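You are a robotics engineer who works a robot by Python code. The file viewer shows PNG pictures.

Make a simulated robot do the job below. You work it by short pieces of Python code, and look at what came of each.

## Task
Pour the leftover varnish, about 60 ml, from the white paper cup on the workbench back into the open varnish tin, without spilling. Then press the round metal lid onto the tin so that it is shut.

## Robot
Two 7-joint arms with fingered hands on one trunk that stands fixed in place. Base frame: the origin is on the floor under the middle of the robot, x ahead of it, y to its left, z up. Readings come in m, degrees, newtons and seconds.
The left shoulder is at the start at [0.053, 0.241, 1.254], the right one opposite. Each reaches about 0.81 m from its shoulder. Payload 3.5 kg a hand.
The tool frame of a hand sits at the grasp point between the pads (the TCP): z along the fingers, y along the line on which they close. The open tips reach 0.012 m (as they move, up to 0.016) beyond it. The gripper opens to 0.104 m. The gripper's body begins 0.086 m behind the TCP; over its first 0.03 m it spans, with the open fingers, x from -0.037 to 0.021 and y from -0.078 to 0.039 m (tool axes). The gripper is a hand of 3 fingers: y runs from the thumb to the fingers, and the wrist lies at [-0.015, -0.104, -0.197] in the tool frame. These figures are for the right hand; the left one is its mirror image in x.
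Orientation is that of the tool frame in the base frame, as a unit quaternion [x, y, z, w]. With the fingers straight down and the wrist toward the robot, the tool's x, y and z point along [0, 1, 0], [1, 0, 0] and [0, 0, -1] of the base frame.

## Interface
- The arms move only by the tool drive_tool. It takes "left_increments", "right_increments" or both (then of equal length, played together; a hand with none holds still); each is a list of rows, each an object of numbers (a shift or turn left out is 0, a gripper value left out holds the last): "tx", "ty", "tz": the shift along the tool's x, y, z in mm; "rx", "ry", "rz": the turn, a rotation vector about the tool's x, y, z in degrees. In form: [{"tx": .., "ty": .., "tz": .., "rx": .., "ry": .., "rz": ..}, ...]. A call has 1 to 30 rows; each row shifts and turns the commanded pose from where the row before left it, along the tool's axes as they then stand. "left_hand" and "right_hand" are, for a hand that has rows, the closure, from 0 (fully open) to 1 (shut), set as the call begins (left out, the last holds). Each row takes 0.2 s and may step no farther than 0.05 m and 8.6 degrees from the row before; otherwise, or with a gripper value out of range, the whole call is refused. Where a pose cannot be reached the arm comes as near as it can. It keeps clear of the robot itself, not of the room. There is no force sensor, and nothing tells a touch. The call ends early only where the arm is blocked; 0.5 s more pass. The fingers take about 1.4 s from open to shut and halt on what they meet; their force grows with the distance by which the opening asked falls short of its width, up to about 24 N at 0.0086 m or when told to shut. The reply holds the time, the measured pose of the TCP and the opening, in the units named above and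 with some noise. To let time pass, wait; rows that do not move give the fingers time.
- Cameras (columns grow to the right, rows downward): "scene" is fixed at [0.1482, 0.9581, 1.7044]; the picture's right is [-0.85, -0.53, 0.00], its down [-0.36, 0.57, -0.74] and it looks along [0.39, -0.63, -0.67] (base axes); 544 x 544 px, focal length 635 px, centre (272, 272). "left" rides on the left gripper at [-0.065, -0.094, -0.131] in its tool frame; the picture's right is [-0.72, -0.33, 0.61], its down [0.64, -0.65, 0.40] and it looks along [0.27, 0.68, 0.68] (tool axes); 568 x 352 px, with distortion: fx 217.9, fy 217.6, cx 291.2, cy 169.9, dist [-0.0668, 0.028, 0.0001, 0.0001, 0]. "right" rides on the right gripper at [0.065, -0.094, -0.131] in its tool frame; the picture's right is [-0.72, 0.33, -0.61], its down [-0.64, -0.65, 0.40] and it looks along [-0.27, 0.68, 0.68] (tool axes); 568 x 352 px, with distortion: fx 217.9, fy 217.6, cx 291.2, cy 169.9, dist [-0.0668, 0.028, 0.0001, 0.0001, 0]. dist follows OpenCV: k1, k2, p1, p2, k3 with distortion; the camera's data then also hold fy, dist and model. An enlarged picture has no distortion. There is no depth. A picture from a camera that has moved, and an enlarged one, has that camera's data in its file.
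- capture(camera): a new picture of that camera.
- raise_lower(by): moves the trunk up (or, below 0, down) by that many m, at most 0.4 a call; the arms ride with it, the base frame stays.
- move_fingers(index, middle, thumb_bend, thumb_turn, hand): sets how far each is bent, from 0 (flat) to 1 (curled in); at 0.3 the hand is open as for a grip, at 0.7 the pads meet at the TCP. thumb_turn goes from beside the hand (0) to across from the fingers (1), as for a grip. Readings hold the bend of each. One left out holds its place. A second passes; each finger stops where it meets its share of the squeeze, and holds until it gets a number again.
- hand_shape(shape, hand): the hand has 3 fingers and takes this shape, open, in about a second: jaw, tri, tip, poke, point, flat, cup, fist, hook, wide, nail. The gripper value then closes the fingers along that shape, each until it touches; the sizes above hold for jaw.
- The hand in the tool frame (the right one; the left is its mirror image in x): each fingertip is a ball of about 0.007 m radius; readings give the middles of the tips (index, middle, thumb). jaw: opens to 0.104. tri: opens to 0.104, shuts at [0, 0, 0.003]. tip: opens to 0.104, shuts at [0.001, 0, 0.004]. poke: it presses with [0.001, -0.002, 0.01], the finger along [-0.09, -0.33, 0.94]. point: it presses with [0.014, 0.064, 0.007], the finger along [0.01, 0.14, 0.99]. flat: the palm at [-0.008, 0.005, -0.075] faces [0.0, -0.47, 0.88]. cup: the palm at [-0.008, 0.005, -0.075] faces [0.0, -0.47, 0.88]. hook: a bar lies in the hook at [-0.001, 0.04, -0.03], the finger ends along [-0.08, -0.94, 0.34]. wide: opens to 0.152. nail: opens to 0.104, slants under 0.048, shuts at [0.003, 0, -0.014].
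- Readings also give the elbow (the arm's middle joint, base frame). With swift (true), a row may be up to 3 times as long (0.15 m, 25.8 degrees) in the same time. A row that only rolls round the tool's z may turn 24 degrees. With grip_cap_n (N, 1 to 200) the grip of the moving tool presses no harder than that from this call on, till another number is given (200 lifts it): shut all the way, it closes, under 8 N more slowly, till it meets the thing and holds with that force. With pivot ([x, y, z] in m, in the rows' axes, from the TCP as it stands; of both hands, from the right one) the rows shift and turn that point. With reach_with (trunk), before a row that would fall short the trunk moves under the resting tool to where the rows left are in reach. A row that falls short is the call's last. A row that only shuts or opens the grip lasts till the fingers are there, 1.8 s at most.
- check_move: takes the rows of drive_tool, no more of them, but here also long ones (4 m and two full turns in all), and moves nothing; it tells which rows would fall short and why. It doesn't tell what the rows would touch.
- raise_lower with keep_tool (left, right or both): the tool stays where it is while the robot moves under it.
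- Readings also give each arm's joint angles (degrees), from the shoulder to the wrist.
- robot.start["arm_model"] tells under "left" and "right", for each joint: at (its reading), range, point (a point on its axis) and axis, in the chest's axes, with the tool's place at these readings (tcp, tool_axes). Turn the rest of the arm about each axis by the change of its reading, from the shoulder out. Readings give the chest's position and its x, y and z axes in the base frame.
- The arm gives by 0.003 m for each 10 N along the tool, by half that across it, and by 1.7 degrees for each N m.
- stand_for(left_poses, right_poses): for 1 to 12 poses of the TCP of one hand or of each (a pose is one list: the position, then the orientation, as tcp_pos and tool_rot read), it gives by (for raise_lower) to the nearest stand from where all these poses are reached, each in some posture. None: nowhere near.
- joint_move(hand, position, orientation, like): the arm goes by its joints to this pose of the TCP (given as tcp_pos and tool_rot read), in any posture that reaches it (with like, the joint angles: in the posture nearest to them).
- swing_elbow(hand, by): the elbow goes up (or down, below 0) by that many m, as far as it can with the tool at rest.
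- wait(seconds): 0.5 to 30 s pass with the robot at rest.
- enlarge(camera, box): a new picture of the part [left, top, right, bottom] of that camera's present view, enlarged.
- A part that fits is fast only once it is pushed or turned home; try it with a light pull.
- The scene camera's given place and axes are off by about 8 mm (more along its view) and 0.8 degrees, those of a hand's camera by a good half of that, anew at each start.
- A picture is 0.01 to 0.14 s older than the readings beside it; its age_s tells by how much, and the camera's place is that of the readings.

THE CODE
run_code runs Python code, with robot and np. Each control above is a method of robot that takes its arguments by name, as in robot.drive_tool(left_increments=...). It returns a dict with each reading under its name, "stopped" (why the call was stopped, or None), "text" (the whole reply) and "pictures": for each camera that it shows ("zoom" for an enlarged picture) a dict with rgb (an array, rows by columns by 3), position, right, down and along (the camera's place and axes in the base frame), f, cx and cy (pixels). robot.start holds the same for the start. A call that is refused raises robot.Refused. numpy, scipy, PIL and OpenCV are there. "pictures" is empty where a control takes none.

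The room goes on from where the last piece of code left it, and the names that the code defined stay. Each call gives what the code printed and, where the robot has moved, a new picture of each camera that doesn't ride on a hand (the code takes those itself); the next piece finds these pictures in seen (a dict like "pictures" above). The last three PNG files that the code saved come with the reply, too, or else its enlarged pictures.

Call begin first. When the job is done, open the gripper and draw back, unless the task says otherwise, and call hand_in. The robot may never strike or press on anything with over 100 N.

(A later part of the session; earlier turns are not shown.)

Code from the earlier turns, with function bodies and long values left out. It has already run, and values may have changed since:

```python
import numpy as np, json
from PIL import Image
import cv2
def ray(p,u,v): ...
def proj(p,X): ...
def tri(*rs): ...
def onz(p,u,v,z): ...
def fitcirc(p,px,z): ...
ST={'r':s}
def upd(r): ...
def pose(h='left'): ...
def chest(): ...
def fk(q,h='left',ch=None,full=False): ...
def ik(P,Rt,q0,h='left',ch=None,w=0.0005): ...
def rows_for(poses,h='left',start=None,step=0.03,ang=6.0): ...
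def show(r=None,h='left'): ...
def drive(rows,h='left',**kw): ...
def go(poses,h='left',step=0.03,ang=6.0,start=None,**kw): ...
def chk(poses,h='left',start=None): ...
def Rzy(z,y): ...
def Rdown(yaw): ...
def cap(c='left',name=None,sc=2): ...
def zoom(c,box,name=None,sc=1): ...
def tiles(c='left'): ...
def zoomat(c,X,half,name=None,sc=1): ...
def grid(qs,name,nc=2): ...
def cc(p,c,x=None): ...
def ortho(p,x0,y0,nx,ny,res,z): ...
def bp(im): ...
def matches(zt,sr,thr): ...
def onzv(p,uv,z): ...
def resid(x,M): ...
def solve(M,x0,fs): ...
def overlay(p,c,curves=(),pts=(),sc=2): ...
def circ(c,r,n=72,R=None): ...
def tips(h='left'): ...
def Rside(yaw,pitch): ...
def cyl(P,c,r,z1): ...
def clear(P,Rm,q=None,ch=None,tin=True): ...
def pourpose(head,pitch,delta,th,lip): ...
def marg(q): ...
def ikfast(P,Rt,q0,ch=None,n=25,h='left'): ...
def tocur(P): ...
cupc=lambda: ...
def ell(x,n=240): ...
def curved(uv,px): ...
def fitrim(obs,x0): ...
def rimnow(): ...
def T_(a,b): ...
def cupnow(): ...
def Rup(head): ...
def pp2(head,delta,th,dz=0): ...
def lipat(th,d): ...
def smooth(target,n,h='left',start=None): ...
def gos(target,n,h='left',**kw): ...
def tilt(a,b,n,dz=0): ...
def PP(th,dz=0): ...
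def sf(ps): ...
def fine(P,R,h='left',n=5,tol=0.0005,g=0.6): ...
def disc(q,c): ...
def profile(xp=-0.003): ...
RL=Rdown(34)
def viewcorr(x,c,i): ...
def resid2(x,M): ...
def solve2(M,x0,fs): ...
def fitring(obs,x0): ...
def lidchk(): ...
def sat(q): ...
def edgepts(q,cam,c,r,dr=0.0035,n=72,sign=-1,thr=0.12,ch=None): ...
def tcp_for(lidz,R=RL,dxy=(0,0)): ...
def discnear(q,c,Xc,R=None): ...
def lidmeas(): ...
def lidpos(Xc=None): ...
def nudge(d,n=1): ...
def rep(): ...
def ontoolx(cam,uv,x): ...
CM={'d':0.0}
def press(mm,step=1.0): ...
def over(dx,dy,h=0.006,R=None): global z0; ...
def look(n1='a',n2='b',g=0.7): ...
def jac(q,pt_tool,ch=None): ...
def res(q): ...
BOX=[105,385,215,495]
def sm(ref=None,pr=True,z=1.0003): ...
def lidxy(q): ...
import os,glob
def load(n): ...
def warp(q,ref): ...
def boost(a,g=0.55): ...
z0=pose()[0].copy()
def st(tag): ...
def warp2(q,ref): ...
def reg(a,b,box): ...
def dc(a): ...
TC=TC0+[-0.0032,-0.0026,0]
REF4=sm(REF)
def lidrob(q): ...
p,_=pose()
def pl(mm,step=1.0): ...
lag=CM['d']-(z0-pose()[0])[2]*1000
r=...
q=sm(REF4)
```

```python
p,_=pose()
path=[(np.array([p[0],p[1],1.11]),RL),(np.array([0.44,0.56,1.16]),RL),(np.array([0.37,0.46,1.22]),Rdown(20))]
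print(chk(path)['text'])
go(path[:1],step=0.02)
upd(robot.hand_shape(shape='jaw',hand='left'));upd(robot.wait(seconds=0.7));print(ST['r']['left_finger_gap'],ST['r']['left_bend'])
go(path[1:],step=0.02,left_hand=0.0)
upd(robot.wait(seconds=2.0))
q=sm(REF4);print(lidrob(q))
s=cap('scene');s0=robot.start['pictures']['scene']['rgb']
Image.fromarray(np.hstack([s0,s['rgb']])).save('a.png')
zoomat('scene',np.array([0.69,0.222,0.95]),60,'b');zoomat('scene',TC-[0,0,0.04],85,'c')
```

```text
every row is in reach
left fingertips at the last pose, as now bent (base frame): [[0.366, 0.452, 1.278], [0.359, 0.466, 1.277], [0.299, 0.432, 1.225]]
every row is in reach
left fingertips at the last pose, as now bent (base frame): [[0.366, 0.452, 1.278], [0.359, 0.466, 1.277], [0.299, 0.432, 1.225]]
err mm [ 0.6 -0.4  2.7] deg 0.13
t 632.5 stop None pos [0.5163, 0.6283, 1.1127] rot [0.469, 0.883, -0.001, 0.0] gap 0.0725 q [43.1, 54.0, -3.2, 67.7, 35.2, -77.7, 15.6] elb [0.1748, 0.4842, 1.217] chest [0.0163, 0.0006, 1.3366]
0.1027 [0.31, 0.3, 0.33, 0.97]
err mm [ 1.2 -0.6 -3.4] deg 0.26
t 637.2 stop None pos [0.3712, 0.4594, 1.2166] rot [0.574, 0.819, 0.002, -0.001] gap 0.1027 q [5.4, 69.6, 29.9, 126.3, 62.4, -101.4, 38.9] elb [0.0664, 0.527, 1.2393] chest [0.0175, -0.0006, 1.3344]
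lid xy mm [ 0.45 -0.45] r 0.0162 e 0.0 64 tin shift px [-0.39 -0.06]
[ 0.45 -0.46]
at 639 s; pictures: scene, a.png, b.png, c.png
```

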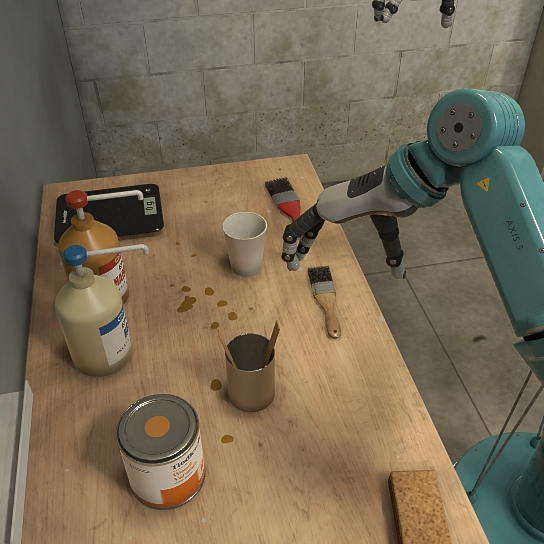

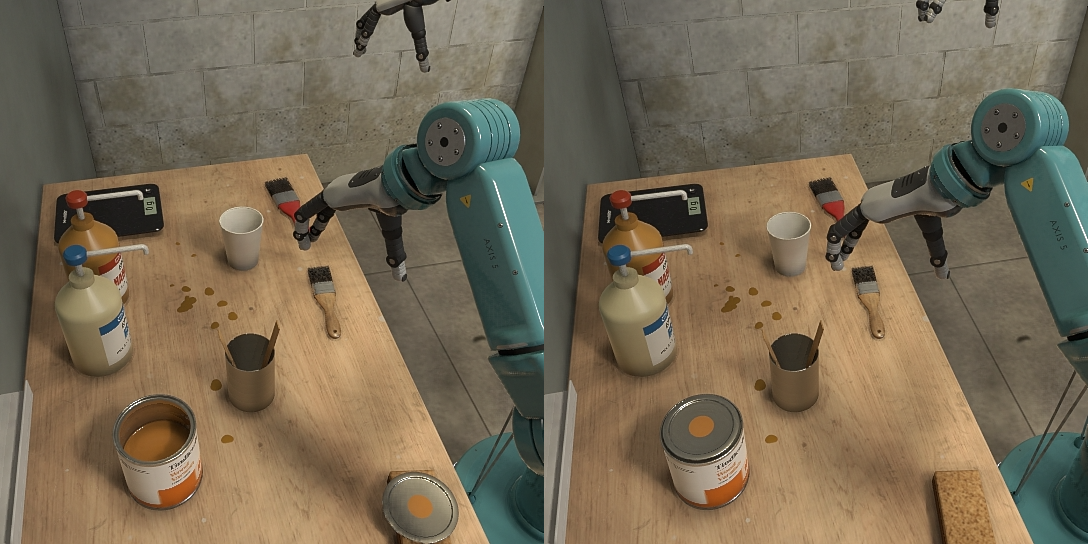

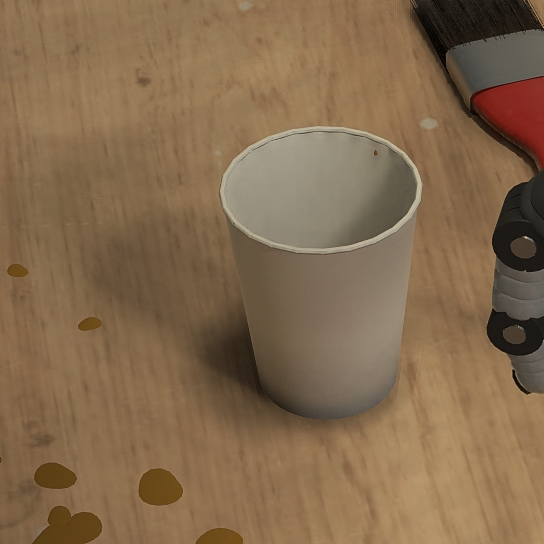

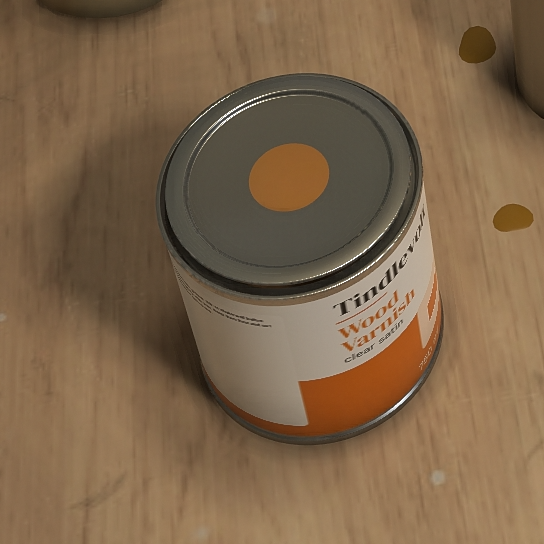

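```python
sc_=sorted([(int(os.path.basename(f).split('_')[0]),f) for f in glob.glob('pics/*_scene.png')])
tiles=[]
for n,f in sc_[:16]:
    a=np.array(Image.open(f).convert('RGB'))[315:365,455:505]
    a=cv2.resize(a,(150,150),interpolation=cv2.INTER_CUBIC);cv2.putText(a,str(n),(3,14),0,0.5,(255,255,0),1);tiles.append(a)
while len(tiles)<16: tiles.append(np.zeros((150,150,3),np.uint8))
Image.fromarray(np.vstack([np.hstack(tiles[i:i+8]) for i in (0,8)])).save('a.png')
zoom('scene',[440,300,520,380],'b')
print(onz(cc(s,'scene'),479,339,0.0))
```

```text
[ 0.3527 -0.697   0.    ]
at 639 s; pictures: a.png, b.png
```

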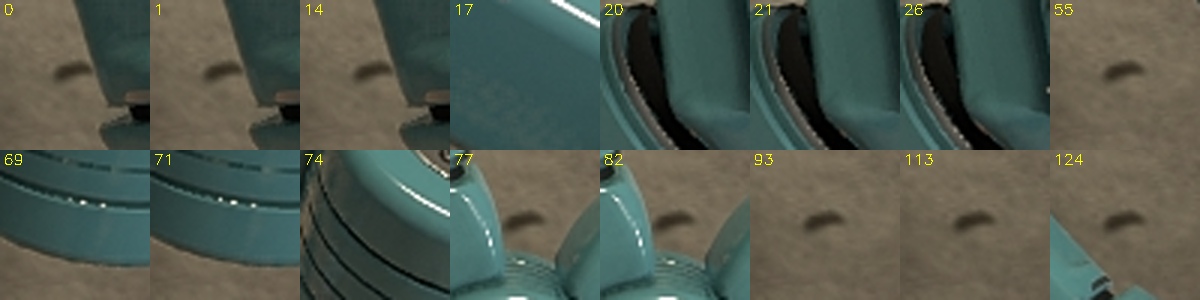

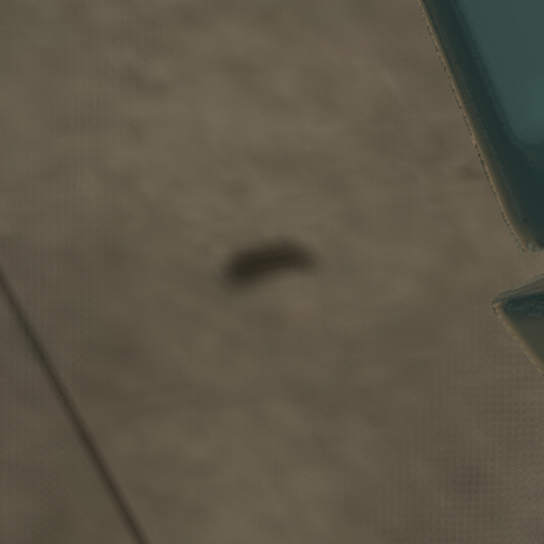

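Request:
hand_in()

```text
Handed in.
```

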